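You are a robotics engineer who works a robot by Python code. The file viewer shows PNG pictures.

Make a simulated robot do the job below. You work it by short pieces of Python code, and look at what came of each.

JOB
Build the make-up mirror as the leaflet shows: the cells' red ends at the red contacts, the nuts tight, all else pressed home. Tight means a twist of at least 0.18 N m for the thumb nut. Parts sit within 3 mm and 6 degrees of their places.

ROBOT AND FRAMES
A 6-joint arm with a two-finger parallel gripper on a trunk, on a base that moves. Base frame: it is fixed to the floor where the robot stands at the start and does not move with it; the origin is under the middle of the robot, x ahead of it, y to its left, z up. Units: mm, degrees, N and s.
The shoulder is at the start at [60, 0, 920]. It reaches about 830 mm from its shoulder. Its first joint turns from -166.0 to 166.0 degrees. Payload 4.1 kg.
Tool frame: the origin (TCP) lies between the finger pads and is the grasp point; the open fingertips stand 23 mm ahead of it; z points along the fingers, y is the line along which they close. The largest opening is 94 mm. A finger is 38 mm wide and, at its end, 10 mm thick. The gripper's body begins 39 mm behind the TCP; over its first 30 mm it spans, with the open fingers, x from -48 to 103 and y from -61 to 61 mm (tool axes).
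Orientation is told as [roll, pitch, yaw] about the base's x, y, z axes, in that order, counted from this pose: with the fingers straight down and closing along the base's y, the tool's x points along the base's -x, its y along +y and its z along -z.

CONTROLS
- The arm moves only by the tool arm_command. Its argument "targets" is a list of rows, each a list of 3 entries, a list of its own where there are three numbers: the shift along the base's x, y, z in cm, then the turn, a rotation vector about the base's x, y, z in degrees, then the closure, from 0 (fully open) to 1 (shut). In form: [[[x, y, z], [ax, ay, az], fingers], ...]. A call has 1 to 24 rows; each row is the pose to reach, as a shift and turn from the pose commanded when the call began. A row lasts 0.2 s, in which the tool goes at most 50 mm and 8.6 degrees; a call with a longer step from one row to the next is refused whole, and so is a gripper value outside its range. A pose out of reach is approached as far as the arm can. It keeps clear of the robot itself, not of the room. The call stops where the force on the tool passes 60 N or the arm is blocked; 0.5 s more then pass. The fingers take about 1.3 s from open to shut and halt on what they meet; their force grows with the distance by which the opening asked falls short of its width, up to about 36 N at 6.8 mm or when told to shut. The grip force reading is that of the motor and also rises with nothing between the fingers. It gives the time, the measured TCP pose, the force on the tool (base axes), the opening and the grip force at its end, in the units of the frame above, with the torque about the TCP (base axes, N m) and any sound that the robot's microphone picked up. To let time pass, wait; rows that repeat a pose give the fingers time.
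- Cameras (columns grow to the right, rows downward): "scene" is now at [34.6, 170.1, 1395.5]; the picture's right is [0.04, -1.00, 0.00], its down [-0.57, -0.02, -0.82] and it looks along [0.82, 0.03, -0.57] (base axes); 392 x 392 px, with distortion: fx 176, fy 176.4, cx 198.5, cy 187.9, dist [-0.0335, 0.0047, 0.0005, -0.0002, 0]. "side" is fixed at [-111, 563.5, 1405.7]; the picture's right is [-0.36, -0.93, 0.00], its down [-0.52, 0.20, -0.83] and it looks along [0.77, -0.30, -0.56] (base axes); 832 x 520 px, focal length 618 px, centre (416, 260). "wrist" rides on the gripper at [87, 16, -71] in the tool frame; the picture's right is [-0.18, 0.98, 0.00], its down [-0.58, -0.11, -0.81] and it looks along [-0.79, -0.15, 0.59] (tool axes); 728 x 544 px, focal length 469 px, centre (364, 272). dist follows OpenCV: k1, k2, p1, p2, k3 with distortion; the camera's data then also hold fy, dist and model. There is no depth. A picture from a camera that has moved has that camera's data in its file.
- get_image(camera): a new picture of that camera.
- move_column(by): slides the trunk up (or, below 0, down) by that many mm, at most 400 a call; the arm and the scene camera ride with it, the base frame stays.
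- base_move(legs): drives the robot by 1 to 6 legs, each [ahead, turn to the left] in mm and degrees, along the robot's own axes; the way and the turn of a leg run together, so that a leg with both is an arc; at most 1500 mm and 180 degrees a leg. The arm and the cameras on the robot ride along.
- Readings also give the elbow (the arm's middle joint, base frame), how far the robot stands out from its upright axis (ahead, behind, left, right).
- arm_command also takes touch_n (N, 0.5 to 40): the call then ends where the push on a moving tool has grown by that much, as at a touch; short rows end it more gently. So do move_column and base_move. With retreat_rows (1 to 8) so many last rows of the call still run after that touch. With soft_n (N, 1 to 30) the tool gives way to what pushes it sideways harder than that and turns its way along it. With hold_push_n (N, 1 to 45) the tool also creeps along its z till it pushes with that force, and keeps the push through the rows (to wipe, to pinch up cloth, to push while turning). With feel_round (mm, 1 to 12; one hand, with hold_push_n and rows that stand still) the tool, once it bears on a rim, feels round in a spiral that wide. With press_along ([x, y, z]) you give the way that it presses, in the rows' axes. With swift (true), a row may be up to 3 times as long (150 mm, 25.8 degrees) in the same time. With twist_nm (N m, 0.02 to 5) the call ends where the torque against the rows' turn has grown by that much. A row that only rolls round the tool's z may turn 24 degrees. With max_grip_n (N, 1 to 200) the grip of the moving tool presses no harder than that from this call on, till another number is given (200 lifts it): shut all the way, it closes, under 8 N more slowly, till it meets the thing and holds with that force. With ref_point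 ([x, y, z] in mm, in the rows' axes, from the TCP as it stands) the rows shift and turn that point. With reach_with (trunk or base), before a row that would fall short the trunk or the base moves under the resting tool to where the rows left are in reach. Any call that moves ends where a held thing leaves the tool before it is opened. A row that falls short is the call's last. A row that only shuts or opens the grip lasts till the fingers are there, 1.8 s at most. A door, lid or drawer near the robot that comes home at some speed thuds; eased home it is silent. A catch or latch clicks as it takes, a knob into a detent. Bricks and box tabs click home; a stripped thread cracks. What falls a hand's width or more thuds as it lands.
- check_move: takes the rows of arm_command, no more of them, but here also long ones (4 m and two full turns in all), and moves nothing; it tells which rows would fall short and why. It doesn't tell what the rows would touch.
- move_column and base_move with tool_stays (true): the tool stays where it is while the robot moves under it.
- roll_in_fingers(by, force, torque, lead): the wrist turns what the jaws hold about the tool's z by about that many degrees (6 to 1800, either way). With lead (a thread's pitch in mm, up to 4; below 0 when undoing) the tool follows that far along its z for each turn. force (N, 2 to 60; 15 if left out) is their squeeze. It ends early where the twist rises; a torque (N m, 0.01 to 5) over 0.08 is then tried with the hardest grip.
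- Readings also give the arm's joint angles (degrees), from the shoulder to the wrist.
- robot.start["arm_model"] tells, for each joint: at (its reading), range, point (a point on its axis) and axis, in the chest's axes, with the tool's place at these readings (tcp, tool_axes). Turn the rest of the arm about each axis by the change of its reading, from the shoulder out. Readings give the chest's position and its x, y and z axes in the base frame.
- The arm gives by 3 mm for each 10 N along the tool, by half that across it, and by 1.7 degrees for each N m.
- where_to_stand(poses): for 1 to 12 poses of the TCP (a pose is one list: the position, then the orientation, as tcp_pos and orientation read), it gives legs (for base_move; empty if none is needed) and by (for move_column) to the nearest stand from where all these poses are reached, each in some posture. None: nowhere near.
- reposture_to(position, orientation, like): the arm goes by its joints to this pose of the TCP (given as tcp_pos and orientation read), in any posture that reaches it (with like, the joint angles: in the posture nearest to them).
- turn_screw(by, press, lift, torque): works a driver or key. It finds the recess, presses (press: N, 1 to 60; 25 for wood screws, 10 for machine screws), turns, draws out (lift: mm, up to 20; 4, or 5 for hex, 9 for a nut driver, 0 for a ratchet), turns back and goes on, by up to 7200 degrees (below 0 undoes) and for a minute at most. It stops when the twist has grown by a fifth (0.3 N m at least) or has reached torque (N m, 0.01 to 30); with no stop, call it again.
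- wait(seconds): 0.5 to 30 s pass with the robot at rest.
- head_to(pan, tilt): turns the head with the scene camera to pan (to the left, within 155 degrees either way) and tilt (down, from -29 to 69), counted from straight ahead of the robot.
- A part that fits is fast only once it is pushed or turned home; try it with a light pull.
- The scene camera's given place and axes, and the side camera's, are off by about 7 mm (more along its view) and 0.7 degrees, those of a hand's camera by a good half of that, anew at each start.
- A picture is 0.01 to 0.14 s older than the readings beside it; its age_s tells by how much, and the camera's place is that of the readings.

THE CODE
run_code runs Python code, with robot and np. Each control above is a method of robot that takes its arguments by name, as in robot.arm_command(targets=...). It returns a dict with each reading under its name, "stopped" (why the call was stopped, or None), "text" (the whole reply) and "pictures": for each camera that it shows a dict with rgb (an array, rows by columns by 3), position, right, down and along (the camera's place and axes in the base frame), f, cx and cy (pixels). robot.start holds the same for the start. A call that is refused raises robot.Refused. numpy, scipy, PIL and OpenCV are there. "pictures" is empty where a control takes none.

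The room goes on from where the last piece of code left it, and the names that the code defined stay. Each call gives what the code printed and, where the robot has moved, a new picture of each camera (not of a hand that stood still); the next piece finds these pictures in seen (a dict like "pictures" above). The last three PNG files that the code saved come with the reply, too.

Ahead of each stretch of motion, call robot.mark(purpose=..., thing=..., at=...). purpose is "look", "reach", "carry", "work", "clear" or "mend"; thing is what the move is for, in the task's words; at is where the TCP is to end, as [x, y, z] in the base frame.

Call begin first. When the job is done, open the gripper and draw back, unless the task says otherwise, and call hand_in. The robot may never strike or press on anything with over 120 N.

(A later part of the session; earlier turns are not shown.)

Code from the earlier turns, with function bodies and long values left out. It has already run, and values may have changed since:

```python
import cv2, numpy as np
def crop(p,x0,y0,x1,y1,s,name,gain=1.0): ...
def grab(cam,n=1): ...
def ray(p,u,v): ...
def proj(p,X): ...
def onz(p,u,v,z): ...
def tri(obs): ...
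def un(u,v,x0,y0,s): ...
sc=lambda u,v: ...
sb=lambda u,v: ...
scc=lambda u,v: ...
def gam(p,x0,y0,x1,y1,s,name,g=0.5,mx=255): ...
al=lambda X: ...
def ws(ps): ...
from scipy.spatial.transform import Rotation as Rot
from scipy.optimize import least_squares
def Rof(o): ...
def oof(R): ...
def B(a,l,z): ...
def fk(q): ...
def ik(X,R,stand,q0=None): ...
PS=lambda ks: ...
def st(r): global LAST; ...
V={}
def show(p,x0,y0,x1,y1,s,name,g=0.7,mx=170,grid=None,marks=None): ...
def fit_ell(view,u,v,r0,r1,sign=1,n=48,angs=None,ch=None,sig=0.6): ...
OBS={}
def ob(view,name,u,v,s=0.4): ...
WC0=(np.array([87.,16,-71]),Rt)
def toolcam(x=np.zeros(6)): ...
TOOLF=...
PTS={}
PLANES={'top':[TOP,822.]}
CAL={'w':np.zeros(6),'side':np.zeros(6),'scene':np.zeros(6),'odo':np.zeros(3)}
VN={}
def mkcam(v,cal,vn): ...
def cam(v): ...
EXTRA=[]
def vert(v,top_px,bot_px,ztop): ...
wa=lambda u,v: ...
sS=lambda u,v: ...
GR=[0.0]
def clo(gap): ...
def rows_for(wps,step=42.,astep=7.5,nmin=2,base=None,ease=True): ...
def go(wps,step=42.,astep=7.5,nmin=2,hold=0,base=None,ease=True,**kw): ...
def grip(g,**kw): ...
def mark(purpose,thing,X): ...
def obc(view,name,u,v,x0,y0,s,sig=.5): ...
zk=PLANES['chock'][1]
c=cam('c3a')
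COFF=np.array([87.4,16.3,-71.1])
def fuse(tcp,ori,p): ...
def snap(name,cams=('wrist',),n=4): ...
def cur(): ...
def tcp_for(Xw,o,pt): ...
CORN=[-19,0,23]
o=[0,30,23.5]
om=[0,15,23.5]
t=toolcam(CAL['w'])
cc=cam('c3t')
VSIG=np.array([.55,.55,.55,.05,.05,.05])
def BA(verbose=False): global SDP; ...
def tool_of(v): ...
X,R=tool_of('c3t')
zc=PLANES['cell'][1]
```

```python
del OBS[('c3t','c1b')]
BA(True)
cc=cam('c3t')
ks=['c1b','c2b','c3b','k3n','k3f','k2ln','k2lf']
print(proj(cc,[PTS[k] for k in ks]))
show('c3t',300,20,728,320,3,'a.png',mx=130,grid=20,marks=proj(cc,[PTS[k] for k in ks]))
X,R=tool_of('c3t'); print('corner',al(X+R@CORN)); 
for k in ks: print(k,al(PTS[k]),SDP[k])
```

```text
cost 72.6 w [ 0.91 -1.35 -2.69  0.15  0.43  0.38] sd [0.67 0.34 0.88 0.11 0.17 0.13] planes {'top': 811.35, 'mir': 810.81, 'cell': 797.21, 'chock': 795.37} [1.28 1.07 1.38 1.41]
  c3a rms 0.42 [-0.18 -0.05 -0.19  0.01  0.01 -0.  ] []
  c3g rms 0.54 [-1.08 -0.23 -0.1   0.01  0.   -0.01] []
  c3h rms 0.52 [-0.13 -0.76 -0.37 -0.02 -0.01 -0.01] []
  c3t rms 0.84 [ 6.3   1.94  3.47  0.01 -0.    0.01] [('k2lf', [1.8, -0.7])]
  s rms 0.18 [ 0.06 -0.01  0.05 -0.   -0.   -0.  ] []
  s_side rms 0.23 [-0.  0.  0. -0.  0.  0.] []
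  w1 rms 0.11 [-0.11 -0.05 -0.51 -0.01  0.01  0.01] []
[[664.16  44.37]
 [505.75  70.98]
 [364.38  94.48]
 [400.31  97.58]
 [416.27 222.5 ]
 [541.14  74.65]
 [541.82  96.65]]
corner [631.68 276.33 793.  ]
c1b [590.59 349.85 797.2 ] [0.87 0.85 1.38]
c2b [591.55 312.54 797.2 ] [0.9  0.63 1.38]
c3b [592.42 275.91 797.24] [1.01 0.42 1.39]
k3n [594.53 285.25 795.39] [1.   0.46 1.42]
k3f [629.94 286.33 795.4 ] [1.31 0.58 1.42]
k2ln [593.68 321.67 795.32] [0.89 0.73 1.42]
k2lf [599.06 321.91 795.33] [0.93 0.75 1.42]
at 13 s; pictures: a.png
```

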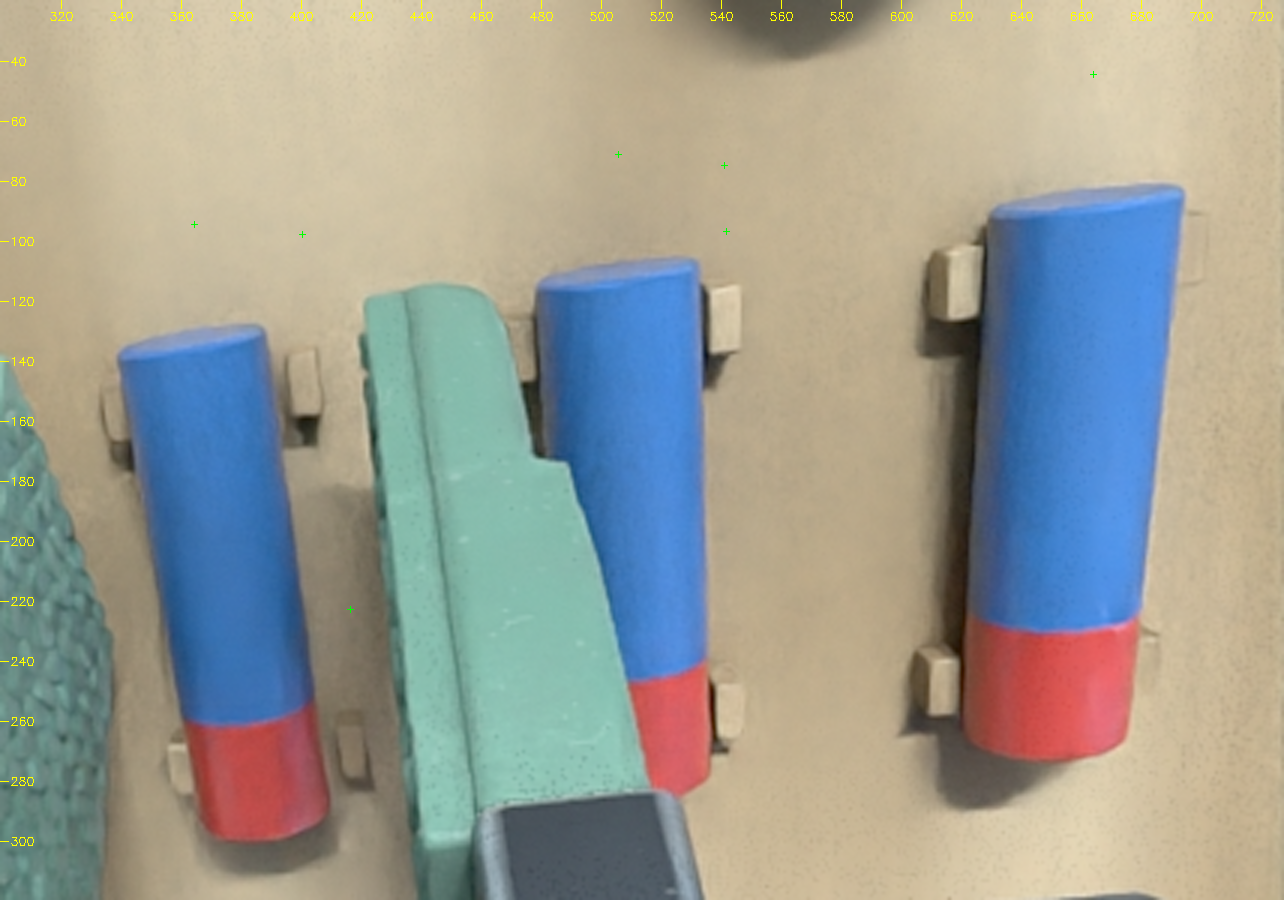

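```python
for (v,k),o_ in list(OBS.items()):
    if v=='c3t': OBS[(v,k)]=(o_[0],o_[1]+40,o_[2])
ob('c3t','c1b',662,86.5,1.2)
VN['c3t']=np.zeros(6)
BA(); BA(True)
X,R=tool_of('c3t'); print('corner',al(X+R@CORN)); 
for k in ks: print(k,al(PTS[k]),SDP[k])
zc=PLANES['cell'][1]
print('red end',al(onz(cam('c3t'),*un(560,600,200,100,3),zc+7)),al(onz(cam('c3t'),651,273.3,zc+7)))
```

```text
cost 29.2 w [ 0.72 -1.42 -2.04  0.15  0.3   0.38] sd [0.61 0.33 0.77 0.11 0.17 0.13] planes {'top': 811.39, 'mir': 810.9, 'cell': 795.83, 'chock': 793.42} [1.21 0.98 1.09 1.11]
  c3t rms 0.62 [-1.22 -0.02  0.36  0.    0.01 -0.  ] [('k2lf', [1.8, -0.4])]
cost 22.8 w [ 0.04 -1.68 -0.84  0.14  0.24  0.3 ] sd [0.57 0.32 0.7  0.11 0.16 0.13] planes {'top': 810.3, 'mir': 809.78, 'cell': 792.64, 'chock': 790.1} [1.18 0.94 0.94 0.96]
  c3a rms 0.27 [ 0.33  0.01 -0.04 -0.   -0.01  0.01] []
  c3g rms 0.5 [-0.51 -0.05 -0.14  0.    0.   -0.  ] []
  c3h rms 0.32 [ 0.21 -0.28 -0.12 -0.02 -0.01  0.01] []
  c3t rms 0.63 [ 0.02  0.5   0.58  0.    0.   -0.01] [('k2lf', [2.0, -0.3])]
  s rms 0.15 [-0.01 -0.   -0.05 -0.    0.    0.  ] []
  s_side rms 0.19 [-0.  0.  0.  0.  0. -0.] []
  w1 rms 0.1 [-0.11 -0.12 -0.16 -0.01  0.01  0.  ] []
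corner [625.33 277.34 790.11]
c1b [594.15 351.11 792.64] [0.56 0.65 0.94]
c2b [595.21 313.12 792.64] [0.57 0.47 0.94]
c3b [596.27 275.34 792.65] [0.63 0.34 0.95]
k3n [598.83 284.96 790.11] [0.61 0.36 0.96]
k3f [636.61 286.05 790.08] [0.79 0.45 0.96]
k2ln [597.75 322.76 790.1 ] [0.55 0.53 0.96]
k2lf [603.39 323.02 790.1 ] [0.57 0.54 0.96]
red end [644.25 276.34 799.64] [642.22 350.32 799.64]
at 13 s; pictures: none, as the robot has not moved
```

```python
def nudge(da,dl,dz,g=None,rv=(0,0,0),n=1,hold=0,**kw):
    d=B(da,dl,dz)/10; g=GR[0] if g is None else g
    rows=[[(d*(i+1)/n).tolist(),(np.array(rv,float)*(i+1)/n).tolist(),GR[0]+(g-GR[0])*(i+1)/n] for i in range(n)]; rows+=[rows[-1]]*hold
    r=robot.arm_command(targets=rows,**kw); GR[0]=g; st(r); return r
d=(B(-.8,-1.2,-2)/10).tolist()
r=robot.arm_command(targets=[[d,[0,0,0],GR[0]],[d,[0,0,0],1.0]]); GR[0]=1.0; st(r)
snap('c3g2')
```

```text
{'stopped': None, 'time_s': 13.4, 'tcp_pos': [469.6, 488.2, 817.9], 'orientation': [-0.1, 29.9, 23.6], 'ft_force': [-1.2, -0.2, 0.4], 'ft_torque': [0.01, -0.02, 0.03], 'finger_gap': 12.5, 'grip_force': 36.1}
   ["joints allow a turn about the tool's z of: [150.0, -180.0]"]
   al [618.29 276.74 817.9 ] q [-22.5, 25.4, 0.0, 110.1, 10.6, 73.0, 15.2]
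at 13 s; pictures: scene, wrist, side
```

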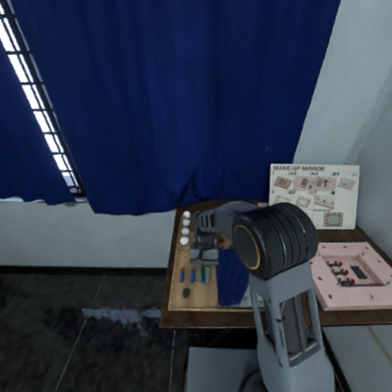

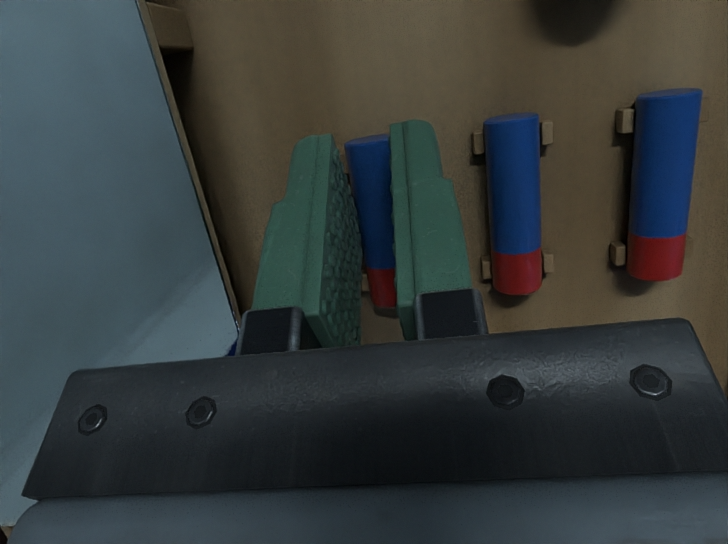

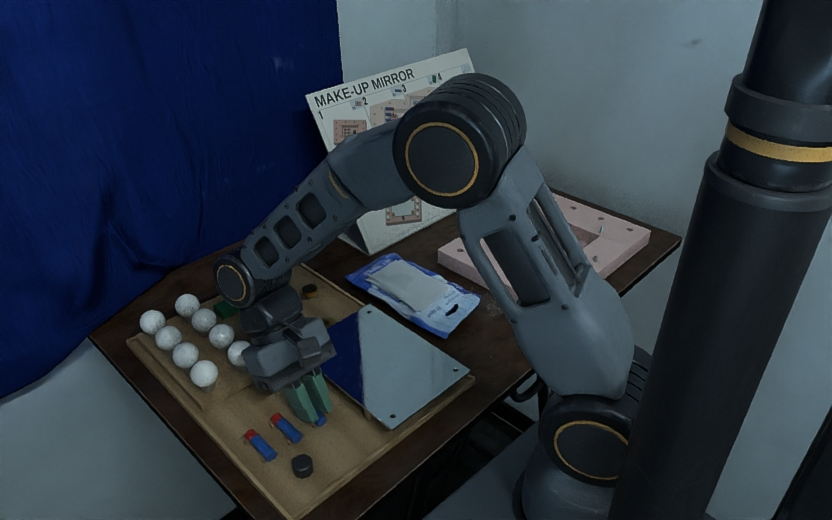

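```python
def reg(v,obs,sig=.7):
    """obs: list of (world point, (u,v))"""
    Xs=np.array([PTS[o[0]] if isinstance(o[0],str) else o[0] for o in obs]); U=np.array([o[1] for o in obs])
    s=least_squares(lambda x:np.r_[x/VSIG,((proj(mkcam(v,CAL,x),Xs)-U)/sig).ravel()],np.zeros(6)); VN[v]=s.x
    print('reg',v,s.x,'res',(proj(cam(v),Xs)-U).round(1).tolist())
    if v==list(V)[-1] or V[v].get('tcp_raw') is not None and np.allclose(V[v]['tcp_raw'],LAST['tcp_pos']): LAST['fused']=tool_of(v)
reg('c3g2',[('c2b',(511.5,118.3)),('c1b',(669,93)),('k2ln',(547,121.5)),('k2lf',(547,143.5))],1.0)
X,R=tool_of('c3g2'); CELLT=R.T@(B(620.3,275.9,792.6)-X); CELLT[1]=0; print(CELLT,al(X+R@CORN))
o=[0,30,-65.5]; Xh=tcp_for(B(683,-226,826),o,CELLT); print(al(Xh))
mark('carry','cell',tcp_for(B(683,-226,797),o,CELLT))
X0,_=cur()
r=go([(X0+B(0,-3,40),None,None),(B(640,150,905),[0,30,5],None),(B(672,-130,900),[0,30,-52],None),(Xh,o,None)])
snap('h3h')
show('h3h',120,40,620,370,2.6,'a.png',mx=170,grid=20)
```

```text
reg c3g2 [ 0.97 -0.03  0.05  0.   -0.   -0.01] res [[-0.5, -0.4], [-0.0, 0.4], [-0.1, 0.6], [0.5, 0.2]]
[-14.13   0.    21.23] [623.63 276.24 788.63]
[ 682.93 -224.38  851.45]
{'stopped': None, 'time_s': 17.3, 'tcp_pos': [717.4, 47.7, 851.5], 'orientation': [-0.1, 30.2, -65.5], 'ft_force': [0.8, -0.5, 0.1], 'ft_torque': [-0.01, -0.02, 0.01], 'finger_gap': 12.5, 'grip_force': 36.0}
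   ["joints allow a turn about the tool's z of: [130.0, -200.0]"]
   al [ 683.03 -224.52  851.5 ] q [48.6, 45.9, 0.0, 68.6, 18.3, 90.0, 34.7]
at 17 s; pictures: scene, wrist, side, a.png
```

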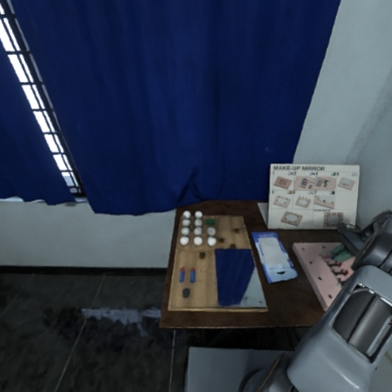

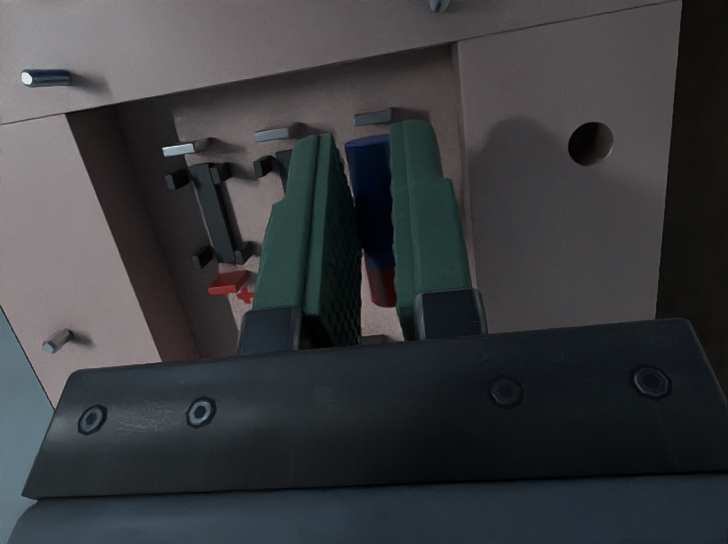

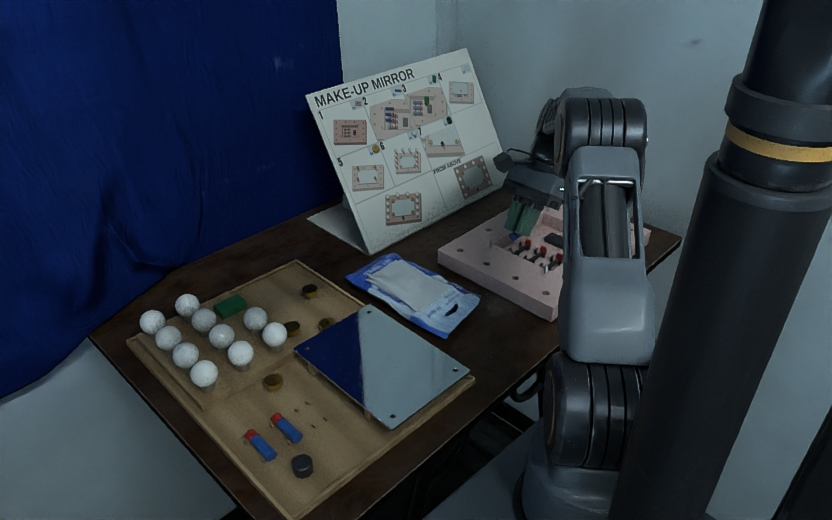

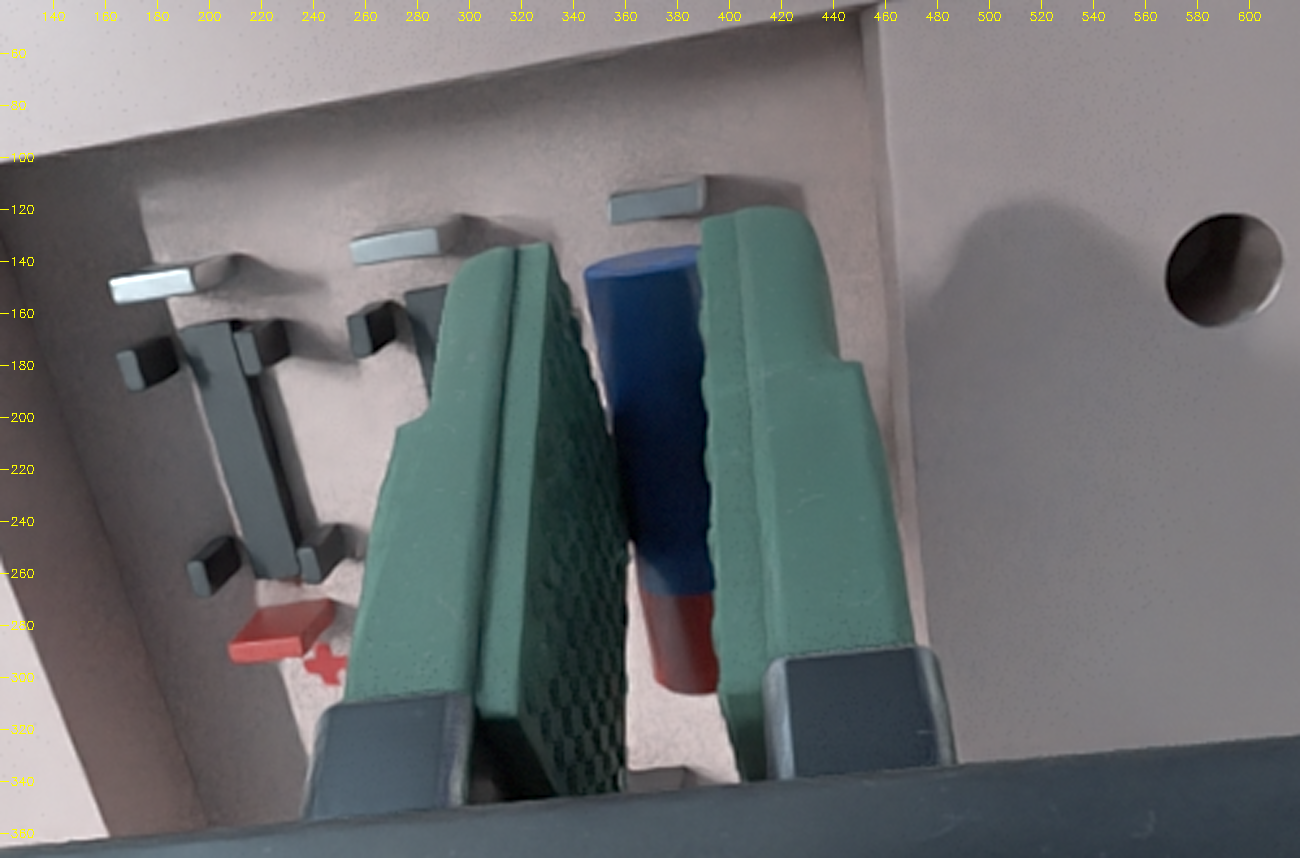

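```python
c_,ax,E=fit_ell('h3h',591,143.5,16,28); print(c_,ax); ob('h3h','hF2',*c_,.5)
ob('h3h','wNL',65.8,114,.7); ob('h3h','wFL',457.3,41.5,.7)
for nm,h,w in (('sil1',(151,285),(778,243)),('sil2',(395,246),(868,442)),('sil3',(655,203),(941,619)),('cNl',(130,372),(686,186)),('cFl',(246,353),(737,294)),('cNr',(199,579),(483,232)),('cFr',(311,564),(539,345)),('red1',(267,651),(434,320)),('bedl',(206,324),(744,210)),('bedr',(277,577),(503,268))):
    obc('h3h',nm,*h,120,40,2.6,.7); obc('w1',nm,*w,110,20,5,.6)
ob('h3h','sNL',26.5,78,.7); obc('w1','sNL',861,137,0,0,3,.6); ob('h3h','shaft',48,346.5,.8); obc('w1','shaft',377,38,0,0,3,.7)
obc('w1','sFL',1013,538,0,0,3,.6); obc('w1','sNR',146,311,0,0,3,.6)
PLANES['sil']=[{'sil1','sil2','sil3','red1'},800.]; PLANES['clip']=[{'cNl','cFl','cNr','cFr'},798.]; PLANES['stud']=[{'sNL','sFL','sNR'},824.]; PLANES['bed']=[{'bedl','bedr'},788.]
BA();BA(True)
for k in ['sil1','sil2','sil3','red1','cNl','cFl','cNr','cFr','bedl','bedr','sNL','sFL','sNR','shaft','hF2','wNL','wFL','wNR','hL1','hL4','hR1','hR4']: print(k,al(PTS[k]),SDP[k])
X,R=tool_of('h3h'); print('cell now',al(X+R@CELLT))
show('h3h',0,50,300,370,4,'a.png',mx=170,grid=20)
```

```text
[589.88 142.98] (39.5869255065918, 48.38475036621094)
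cost 377.0 w [ 0.04 -1.68 -0.83  0.14  0.24  0.3 ] sd [0.52 0.24 0.6  0.08 0.11 0.1 ] planes {'top': 810.3, 'mir': 809.78, 'cell': 792.64, 'chock': 790.1, 'sil': 799.58, 'clip': 795.21, 'stud': 810.92, 'bed': 788.0} [ 0.85  0.81  0.93  0.94  0.88  0.87 47.98  0.93]
  c3t rms 0.64 [ 0.03  0.5   0.59  0.01  0.   -0.01] [('k2lf', [2.0, -0.3])]
  w1 rms 0.9 [-0.09 -0.16 -0.1  -0.02  0.    0.  ] [('sFL', [-0.1, 4.8]), ('sNR', [-2.0, 3.2])]
cost 173.5 w [ 0.04 -1.68 -0.8   0.14  0.24  0.31] sd [0.52 0.24 0.61 0.08 0.11 0.1 ] planes {'top': 810.31, 'mir': 809.78, 'cell': 792.64, 'chock': 790.1, 'sil': 799.52, 'clip': 795.2, 'stud': 811.69, 'bed': 787.99} [ 0.86  0.82  0.93  0.94  0.89  0.88 12.72  0.94]
  c3a rms 0.27 [ 0.34  0.01 -0.02 -0.   -0.01  0.01] []
  c3g rms 0.5 [-0.51 -0.05 -0.13  0.    0.   -0.  ] []
  c3h rms 0.32 [ 0.2  -0.27 -0.09 -0.02 -0.01  0.01] []
  c3t rms 0.63 [ 0.04  0.51  0.59  0.    0.   -0.01] [('k2lf', [2.0, -0.3])]
  h3h rms 3.53 [ 0.01  0.18 -0.28 -0.   -0.01 -0.04] [('sNL', [19.3, -0.5])]
  s rms 0.15 [ 0.01 -0.02 -0.03 -0.    0.   -0.  ] []
  s_side rms 0.18 [ 0. -0. -0.  0.  0. -0.] []
  w1 rms 1.57 [-0.09 -0.21 -0.06 -0.02  0.    0.01] [('sNL', [0.1, -11.1])]
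sil1 [ 612.51 -202.26  799.52] [0.54 0.52 0.89]
sil2 [ 646.35 -200.77  799.5 ] [0.54 0.52 0.89]
sil3 [ 680.22 -199.3   799.52] [0.55 0.52 0.89]
red1 [ 614.94 -256.47  799.49] [0.58 0.61 0.89]
cNl [ 603.94 -213.9   795.22] [0.55 0.54 0.88]
cFl [ 621.27 -212.98  795.19] [0.54 0.53 0.88]
cNr [ 605.35 -245.55  795.19] [0.56 0.59 0.88]
cFr [ 623.31 -244.77  795.2 ] [0.56 0.58 0.88]
bedl [ 613.03 -209.59  787.97] [0.56 0.53 0.94]
bedr [ 614.34 -248.74  788.  ] [0.57 0.62 0.94]
sNL [ 585.33 -175.64  814.69] [ 4.46  1.48 11.33]
sFL [ 713.46 -173.63  811.63] [11.55  1.42 12.72]
sNR [ 601.95 -364.69  811.63] [10.22  7.99 12.72]
shaft [ 551.64 -265.78  819.71] [0.57 0.64 0.93]
hF2 [ 744.34 -212.37  810.32] [0.61 0.54 0.87]
wNL [ 584.25 -186.34  810.29] [0.57 0.5  0.86]
wFL [ 707.31 -180.89  810.31] [0.55 0.53 0.86]
wNR [ 591.49 -343.03  810.32] [0.77 0.79 0.86]
hL1 [ 553.47 -131.03  810.31] [1.12 1.03 0.86]
hL4 [ 732.52 -123.3   810.31] [0.66 0.58 0.86]
hR1 [ 565.49 -400.89  810.3 ] [0.97 0.86 0.87]
hR4 [ 744.56 -392.38  810.31] [1.71 1.47 0.86]
cell now [ 682.4  -226.6   825.89]
at 17 s; pictures: a.png
```

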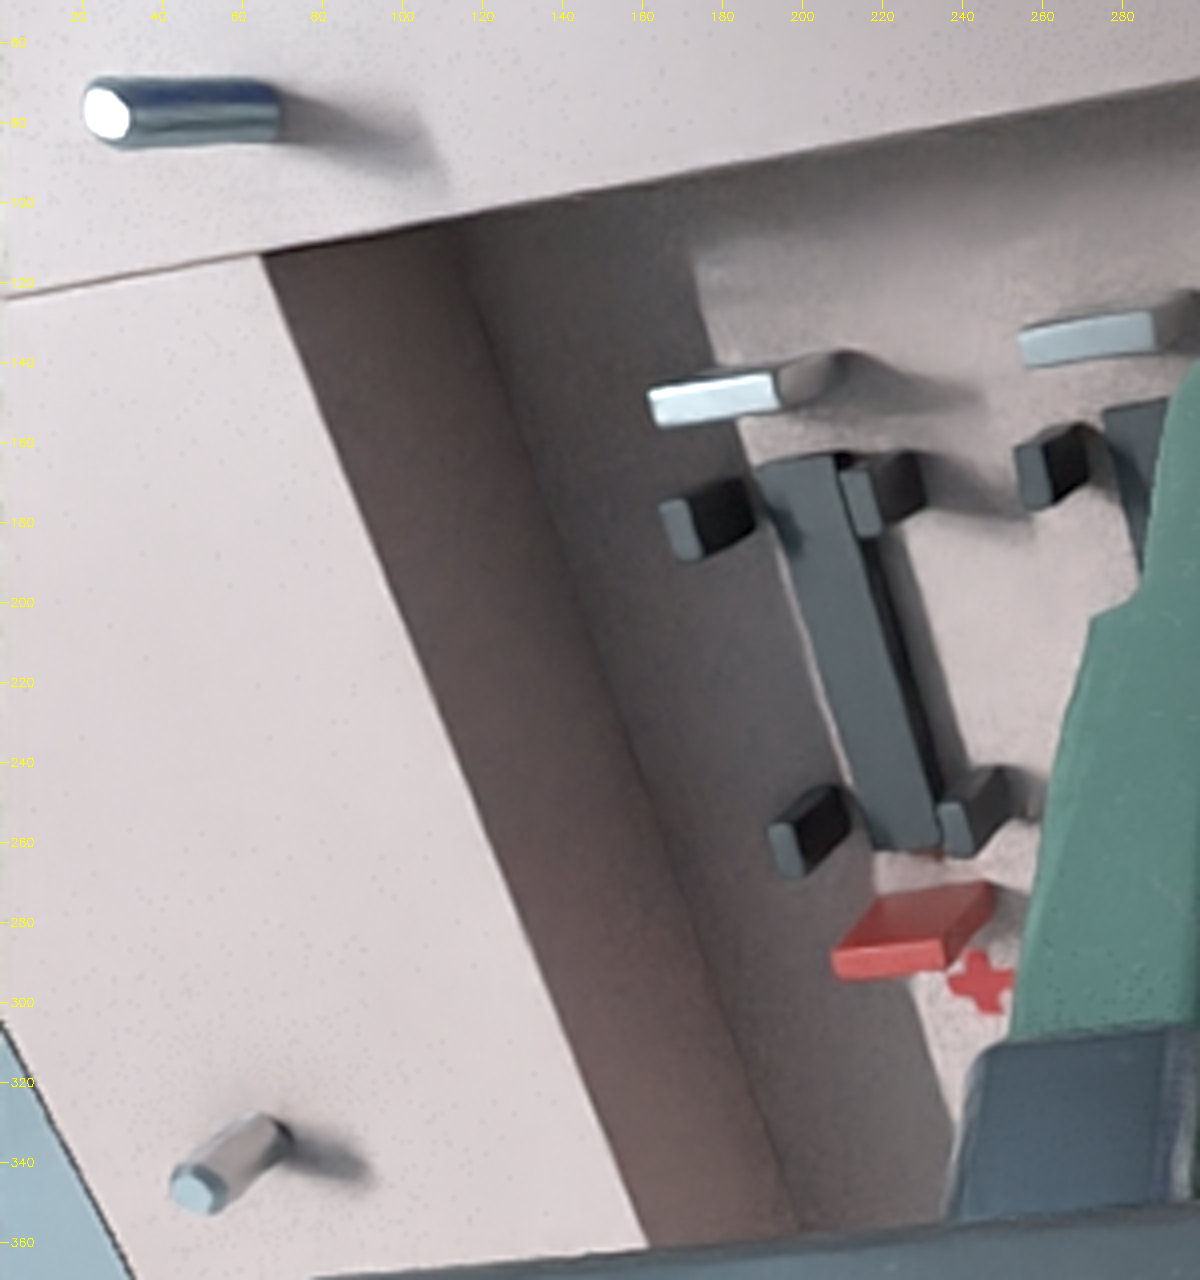

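```python
for k in('sNL','sFL','sNR'): PTS[k]=onz(cam('w1'),*OBS[('w1',k)][:2],824.3)
PLANES['stud'][1]=824.3
BA()
for k in ['sNL','sFL','sNR','shaft']: print(k,al(PTS[k]),SDP[k])
H1=(PTS['sil1']+PTS['red1'])/2; dH=(PTS['sil3']-PTS['sil1'])/2
HOLD=[np.r_[(H1+i*dH)[:2],795.] for i in range(3)]; print([al(h) for h in HOLD])
LAST['fused']=tool_of('h3h')
o=[0,30,-65.5]
r=go([(tcp_for(HOLD[2]+[0,0,13.5],o,CELLT),o,None)],step=10)
snap('h3l')
def px(v,ks): return proj(cam(v),[PTS[k] for k in ks])
ks=['sil1','sil2','sil3','cNl','cFl','cNr','cFr','red1','hF2','sNL']
show('h3l',100,60,660,370,2.4,'a.png',mx=150,grid=20,marks=px('h3l',ks))
X,R=tool_of('h3l'); print('cell now',al(X+R@CELLT))
```

```text
cost 30.2 w [ 0.05 -1.66 -0.85  0.13  0.26  0.32] sd [0.52 0.24 0.61 0.08 0.11 0.1 ] planes {'top': 810.2, 'mir': 809.64, 'cell': 792.62, 'chock': 790.07, 'sil': 798.95, 'clip': 795.11, 'stud': 824.82, 'bed': 787.85} [0.85 0.82 0.93 0.94 0.88 0.87 0.84 0.93]
  c3t rms 0.63 [ 0.02  0.5   0.56  0.    0.   -0.01] [('k2lf', [2.0, -0.3])]
sNL [ 587.11 -175.62  824.82] [0.54 0.48 0.83]
sFL [ 701.61 -170.35  824.82] [0.93 0.7  0.84]
sNR [ 594.97 -352.91  824.82] [0.87 0.85 0.84]
shaft [ 551.45 -265.78  819.76] [0.57 0.64 0.92]
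[array([ 613.43, -229.46,  795.  ]), array([ 647.4 , -227.98,  795.  ]), array([ 681.38, -226.5 ,  795.  ])]
{'stopped': None, 'time_s': 18.2, 'tcp_pos': [716.3, 47.4, 833.3], 'orientation': [0.5, 29.8, -65.0], 'ft_force': [0.7, -0.5, 1.0], 'ft_torque': [-0.02, -0.01, -0.02], 'finger_gap': 12.5, 'grip_force': 35.7}
   ["joints allow a turn about the tool's z of: [130.0, -200.0]"]
   al [ 681.9  -224.38  833.3 ] q [48.7, 46.7, 0.0, 70.3, 18.4, 87.1, 33.6]
cell now [ 681.7  -226.21  808.15]
at 18 s; pictures: scene, wrist, side, a.png
```

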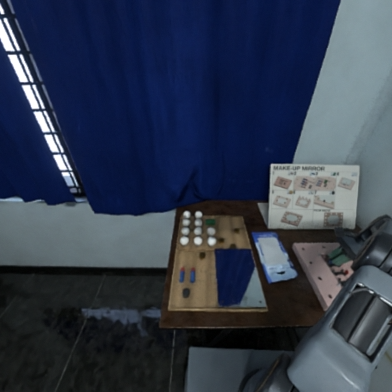

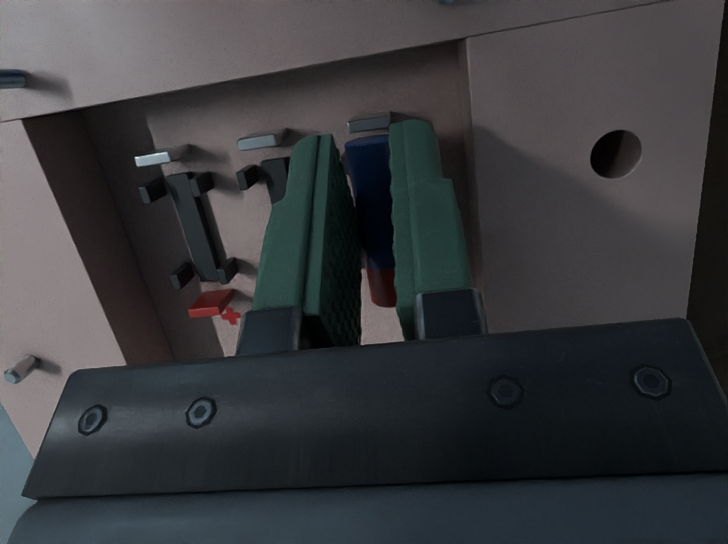

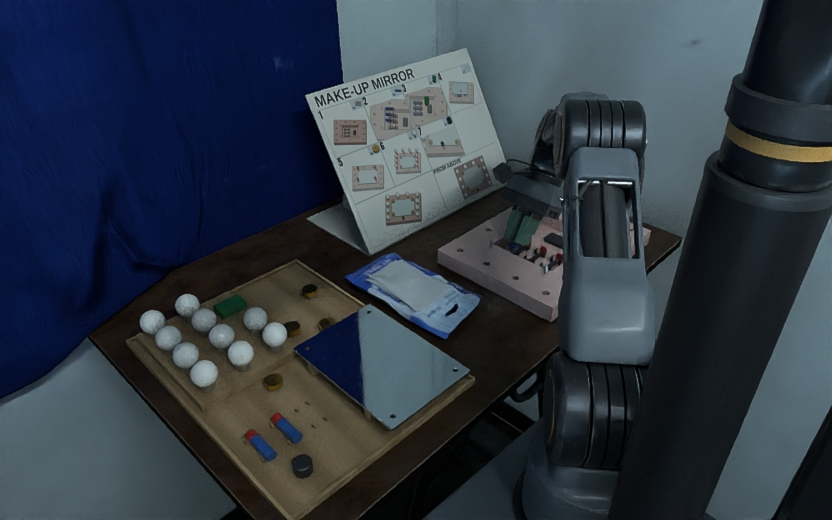

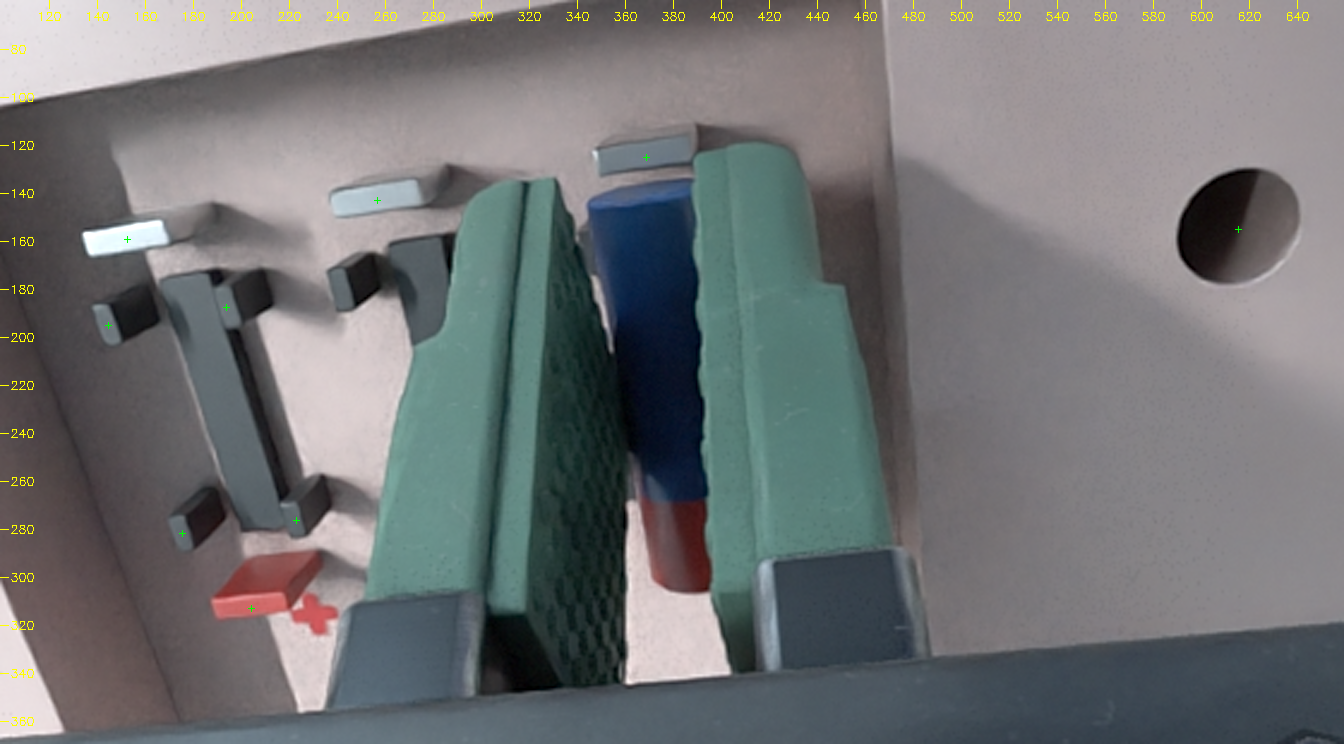

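```python
mark('work','cell',tcp_for(HOLD[2],o,CELLT))
r=nudge(-.3,0,-19,n=7,touch_n=15)
X,R=cur(); print('cell now',al(X+R@CELLT)); print(r['text'])
```

```text
{'stopped': None, 'time_s': 19.8, 'tcp_pos': [715.8, 45.7, 820.8], 'orientation': [0.6, 29.8, -64.9], 'ft_force': [-1.6, 1.5, 14.2], 'ft_torque': [0.07, 0.04, -0.03], 'finger_gap': 12.5, 'grip_force': 36.0}
   ["joints allow a turn about the tool's z of: [140.0, -200.0]", 'heard: snap']
   al [ 680.8  -225.77  820.8 ] q [48.7, 47.8, 0.0, 70.9, 18.5, 85.5, 33.0]
cell now [ 681.11 -226.76  795.13]
time_s: 19.8
tcp_pos: [715.8, 45.7, 820.8]
orientation: [0.6, 29.8, -64.9]
ft_force: [-1.6, 1.5, 14.2]
ft_torque: [0.07, 0.04, -0.03]
finger_gap: 12.5
grip_force: 36.0
joint angles: [48.7, 47.8, 0.0, 70.9, 18.5, 85.5, 33.0]
elbow: [473.4, 107.5, 1104.4]
joints allow a turn about the tool's z of: [140.0, -200.0]
trunk travel left (down, up): [-350.0, 240.0]
robot x, y, heading: [191.1, 200.9, 21.9]
stands out: [487.0, 257.0, 281.0, 490.0]
chest position: [188.1, 199.9, 920.5]
chest axes: [[0.9279, 0.3729, 0.0007], [-0.3729, 0.9279, -0.0007], [-0.0009, 0.0004, 1.0]]
head pan, tilt: [2.3, 35.0]
heard: snap
at 20 s; pictures: scene, wrist, side
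```

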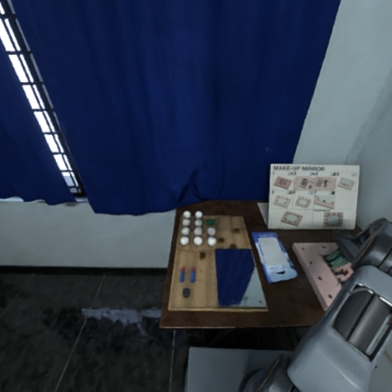

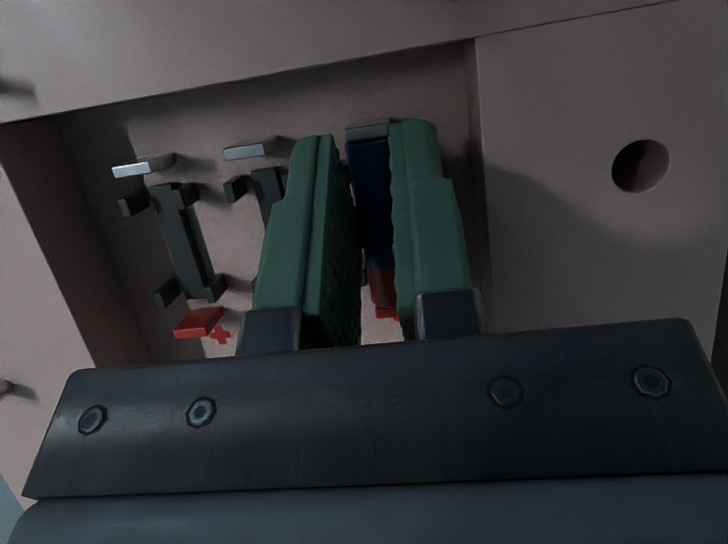

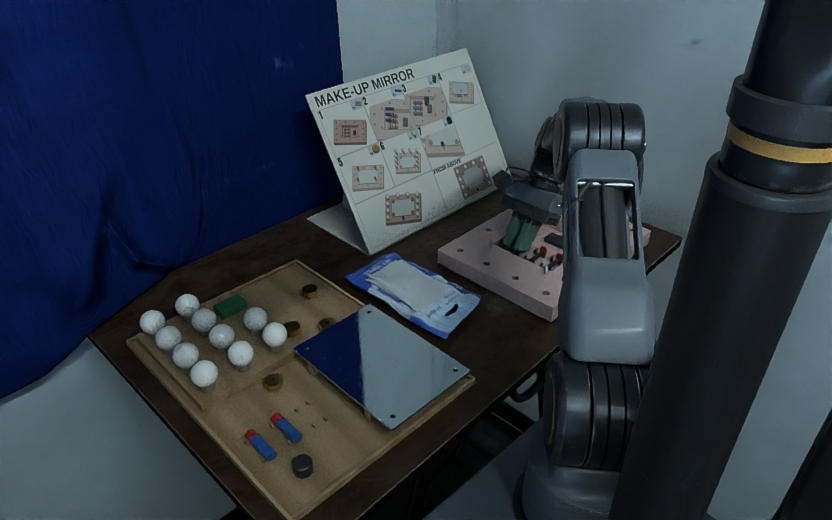

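```python
def relaxed():
    X,R=cur(); F=np.array(LAST['ft_force'],float)
    if np.linalg.norm(F)<3: return X,R
    Ft=R.T@F; return X-R@(Ft*[.2,.2,.35]),R
def release_and_go(gap,wps,step=44.,astep=7.6,**kw):
    X,R=cur(); Xc,_=relaxed(); d=(X-Xc)*.85
    rows=[]
    if np.linalg.norm(d)>1: rows.append([(d/10).tolist(),[0,0,0],GR[0]])
    rows.append([(d/10).tolist(),[0,0,0],clo(gap)]); GR[0]=clo(gap)
    rr=rows_for(wps,step,astep,base=(Xc+d,R))
    rows+=[[(np.array(a)+d/10).tolist(),b,g] for a,b,g in rr]
    assert len(rows)<=24,len(rows)
    r=robot.arm_command(targets=rows,**kw); GR[0]=rows[-1][2]; st(r); return r
oc=[0,30,23.5]
C2=B(619.2,313.75,792.6); C1=B(618.15,351.7,792.6)
X,R=cur()
mark('reach','cell',tcp_for(C2,oc,CELLT))
r=release_and_go(19,[(X+[0,0,48],None,None),(B(668,-120,900),[0,30,-50],clo(26)),(B(630,190,900),[0,30,10],clo(26)),(tcp_for(C2+[0,0,24],oc,CELLT),oc,clo(26))])
snap('c2h')
ks=['c2b','c1b','k3n','k3f','k2rn','k2ln','k2rf','k2lf']
print(px('c2h',ks))
show('c2h',180,40,620,340,3,'a.png',mx=130,grid=20,marks=px('c2h',ks))
```

```text
{'stopped': None, 'time_s': 24.5, 'tcp_pos': [456.6, 522.4, 840.6], 'orientation': [-0.7, 30.0, 23.1], 'ft_force': [-0.1, 0.8, -0.5], 'ft_torque': [0.01, 0.02, 0.01], 'finger_gap': 25.5, 'grip_force': 0.1}
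   ["joints allow a turn about the tool's z of: [150.0, -190.0]"]
   al [619.05 313.32 840.6 ] q [-27.1, 25.5, 0.0, 105.3, 12.3, 77.2, 20.0]
[[377.27 125.68]
 [501.09 105.51]
 [295.57 147.12]
 [318.74 252.  ]
 [353.64 138.29]
 [408.75 128.95]
 [356.78 155.39]
 [411.3  146.76]]
at 24 s; pictures: scene, wrist, side, a.png
```

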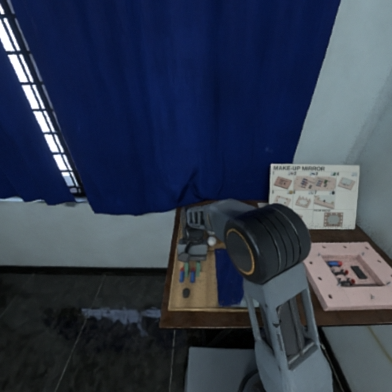

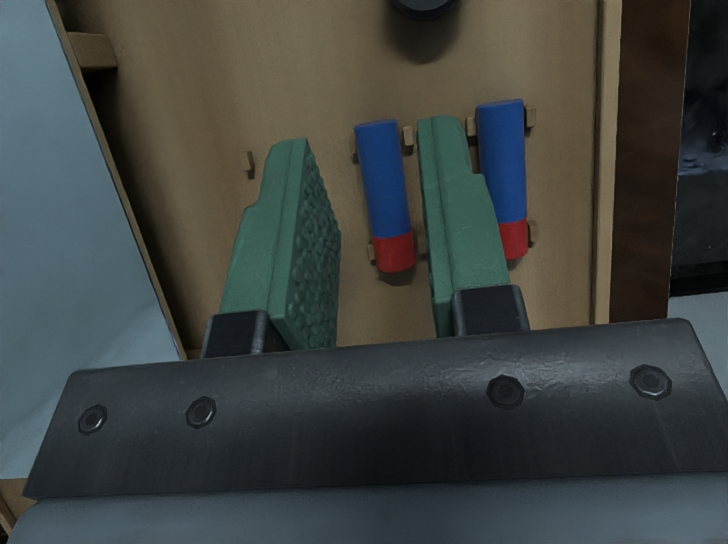

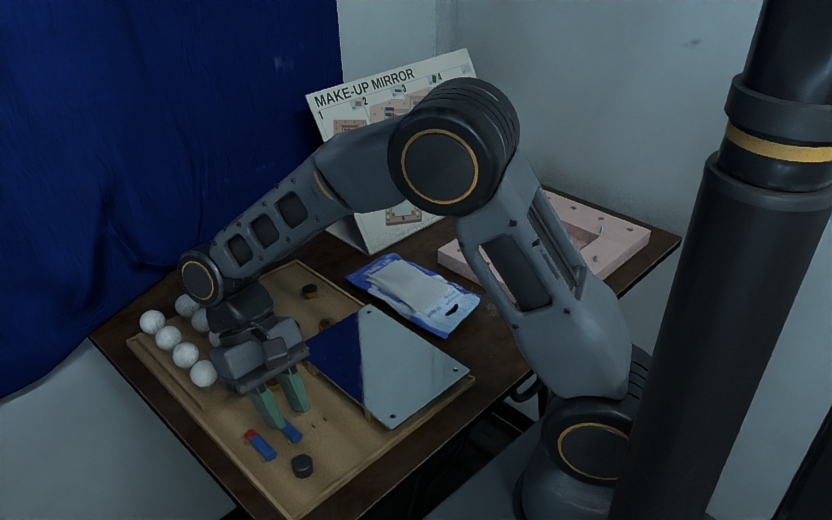

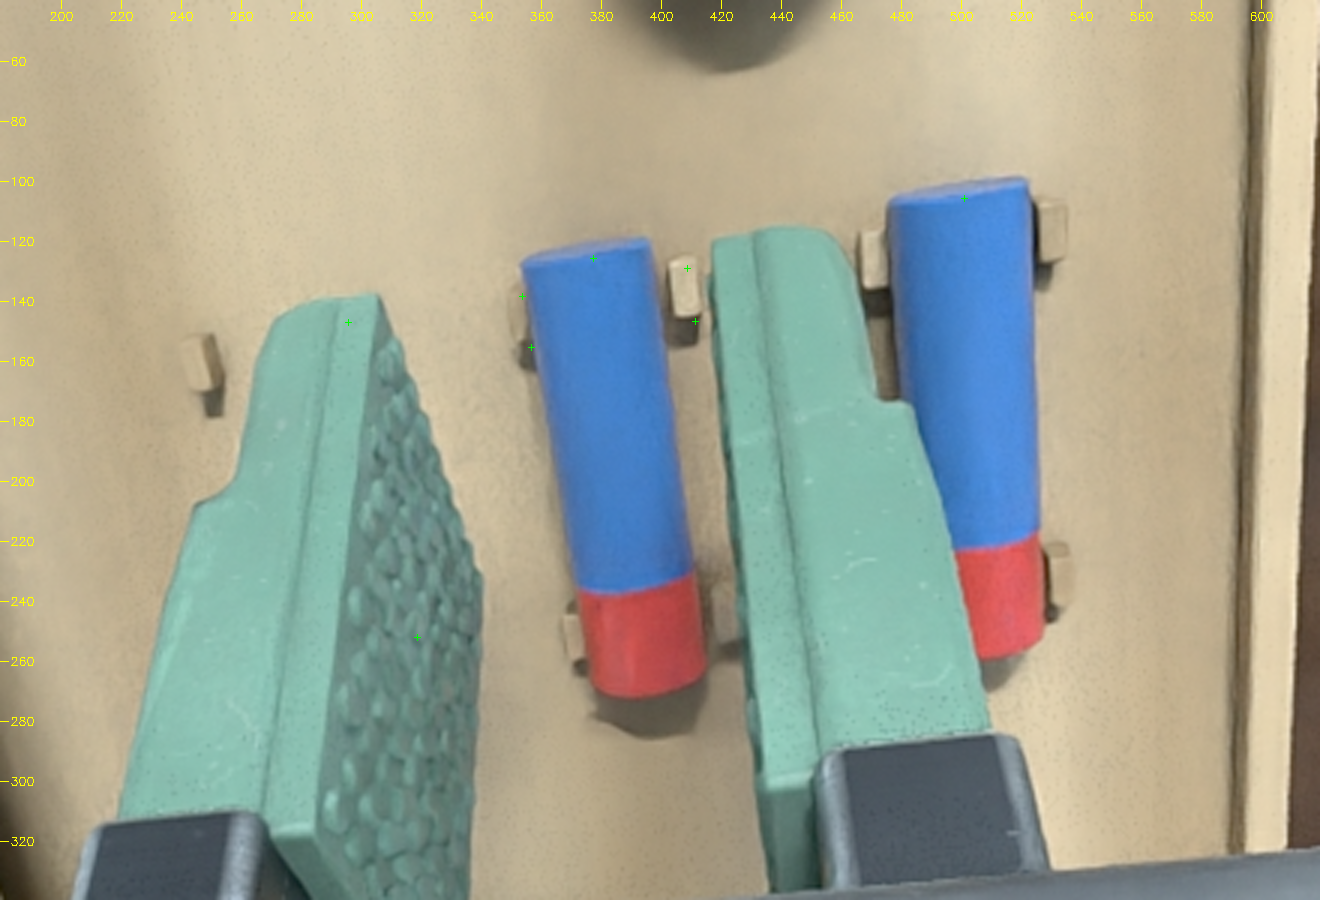

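```python
reg('c2h',[('c2b',(375.3,122.7)),('c1b',(499,102)),('k2ln',(407.5,126)),('k2lf',(409,144.5))],.8)
def down_and_grip(X,o,g=1.0,step=14,**kw):
    rows=rows_for([(X,o,None)],step=step); rows.append(rows[-1]); rows.append([rows[-1][0],rows[-1][1],g])
    r=robot.arm_command(targets=rows,**kw); GR[0]=g; st(r); return r
r=down_and_grip(tcp_for(C2,oc,CELLT),oc)
snap('c2g')
X,R=cur(); print('corner',al(X+R@CORN))
show('c2g',280,80,620,340,3,'a.png',mx=130,grid=20,marks=px('c2g',['c1b','c2b']))
```

```text
reg c2h [ 0.65  0.78  0.1   0.01 -0.   -0.01] res [[0.1, 0.2], [0.3, 0.6], [-0.6, 0.2], [0.5, -0.4]]
{'stopped': None, 'time_s': 26.0, 'tcp_pos': [452.8, 521.5, 818.0], 'orientation': [0.4, 30.0, 23.6], 'ft_force': [0.4, 0.5, -0.3], 'ft_torque': [-0.02, 0.02, -0.02], 'finger_gap': 12.7, 'grip_force': 36.1}
   ['mean force: [-0.07, -0.05, 0.01]', "joints allow a turn about the tool's z of: [150.0, -190.0]"]
   al [615.19 313.9  818.  ] q [-27.0, 27.4, 0.0, 106.9, 13.3, 73.6, 18.5]
corner [620.32 313.99 788.21]
at 26 s; pictures: scene, wrist, side, a.png
```

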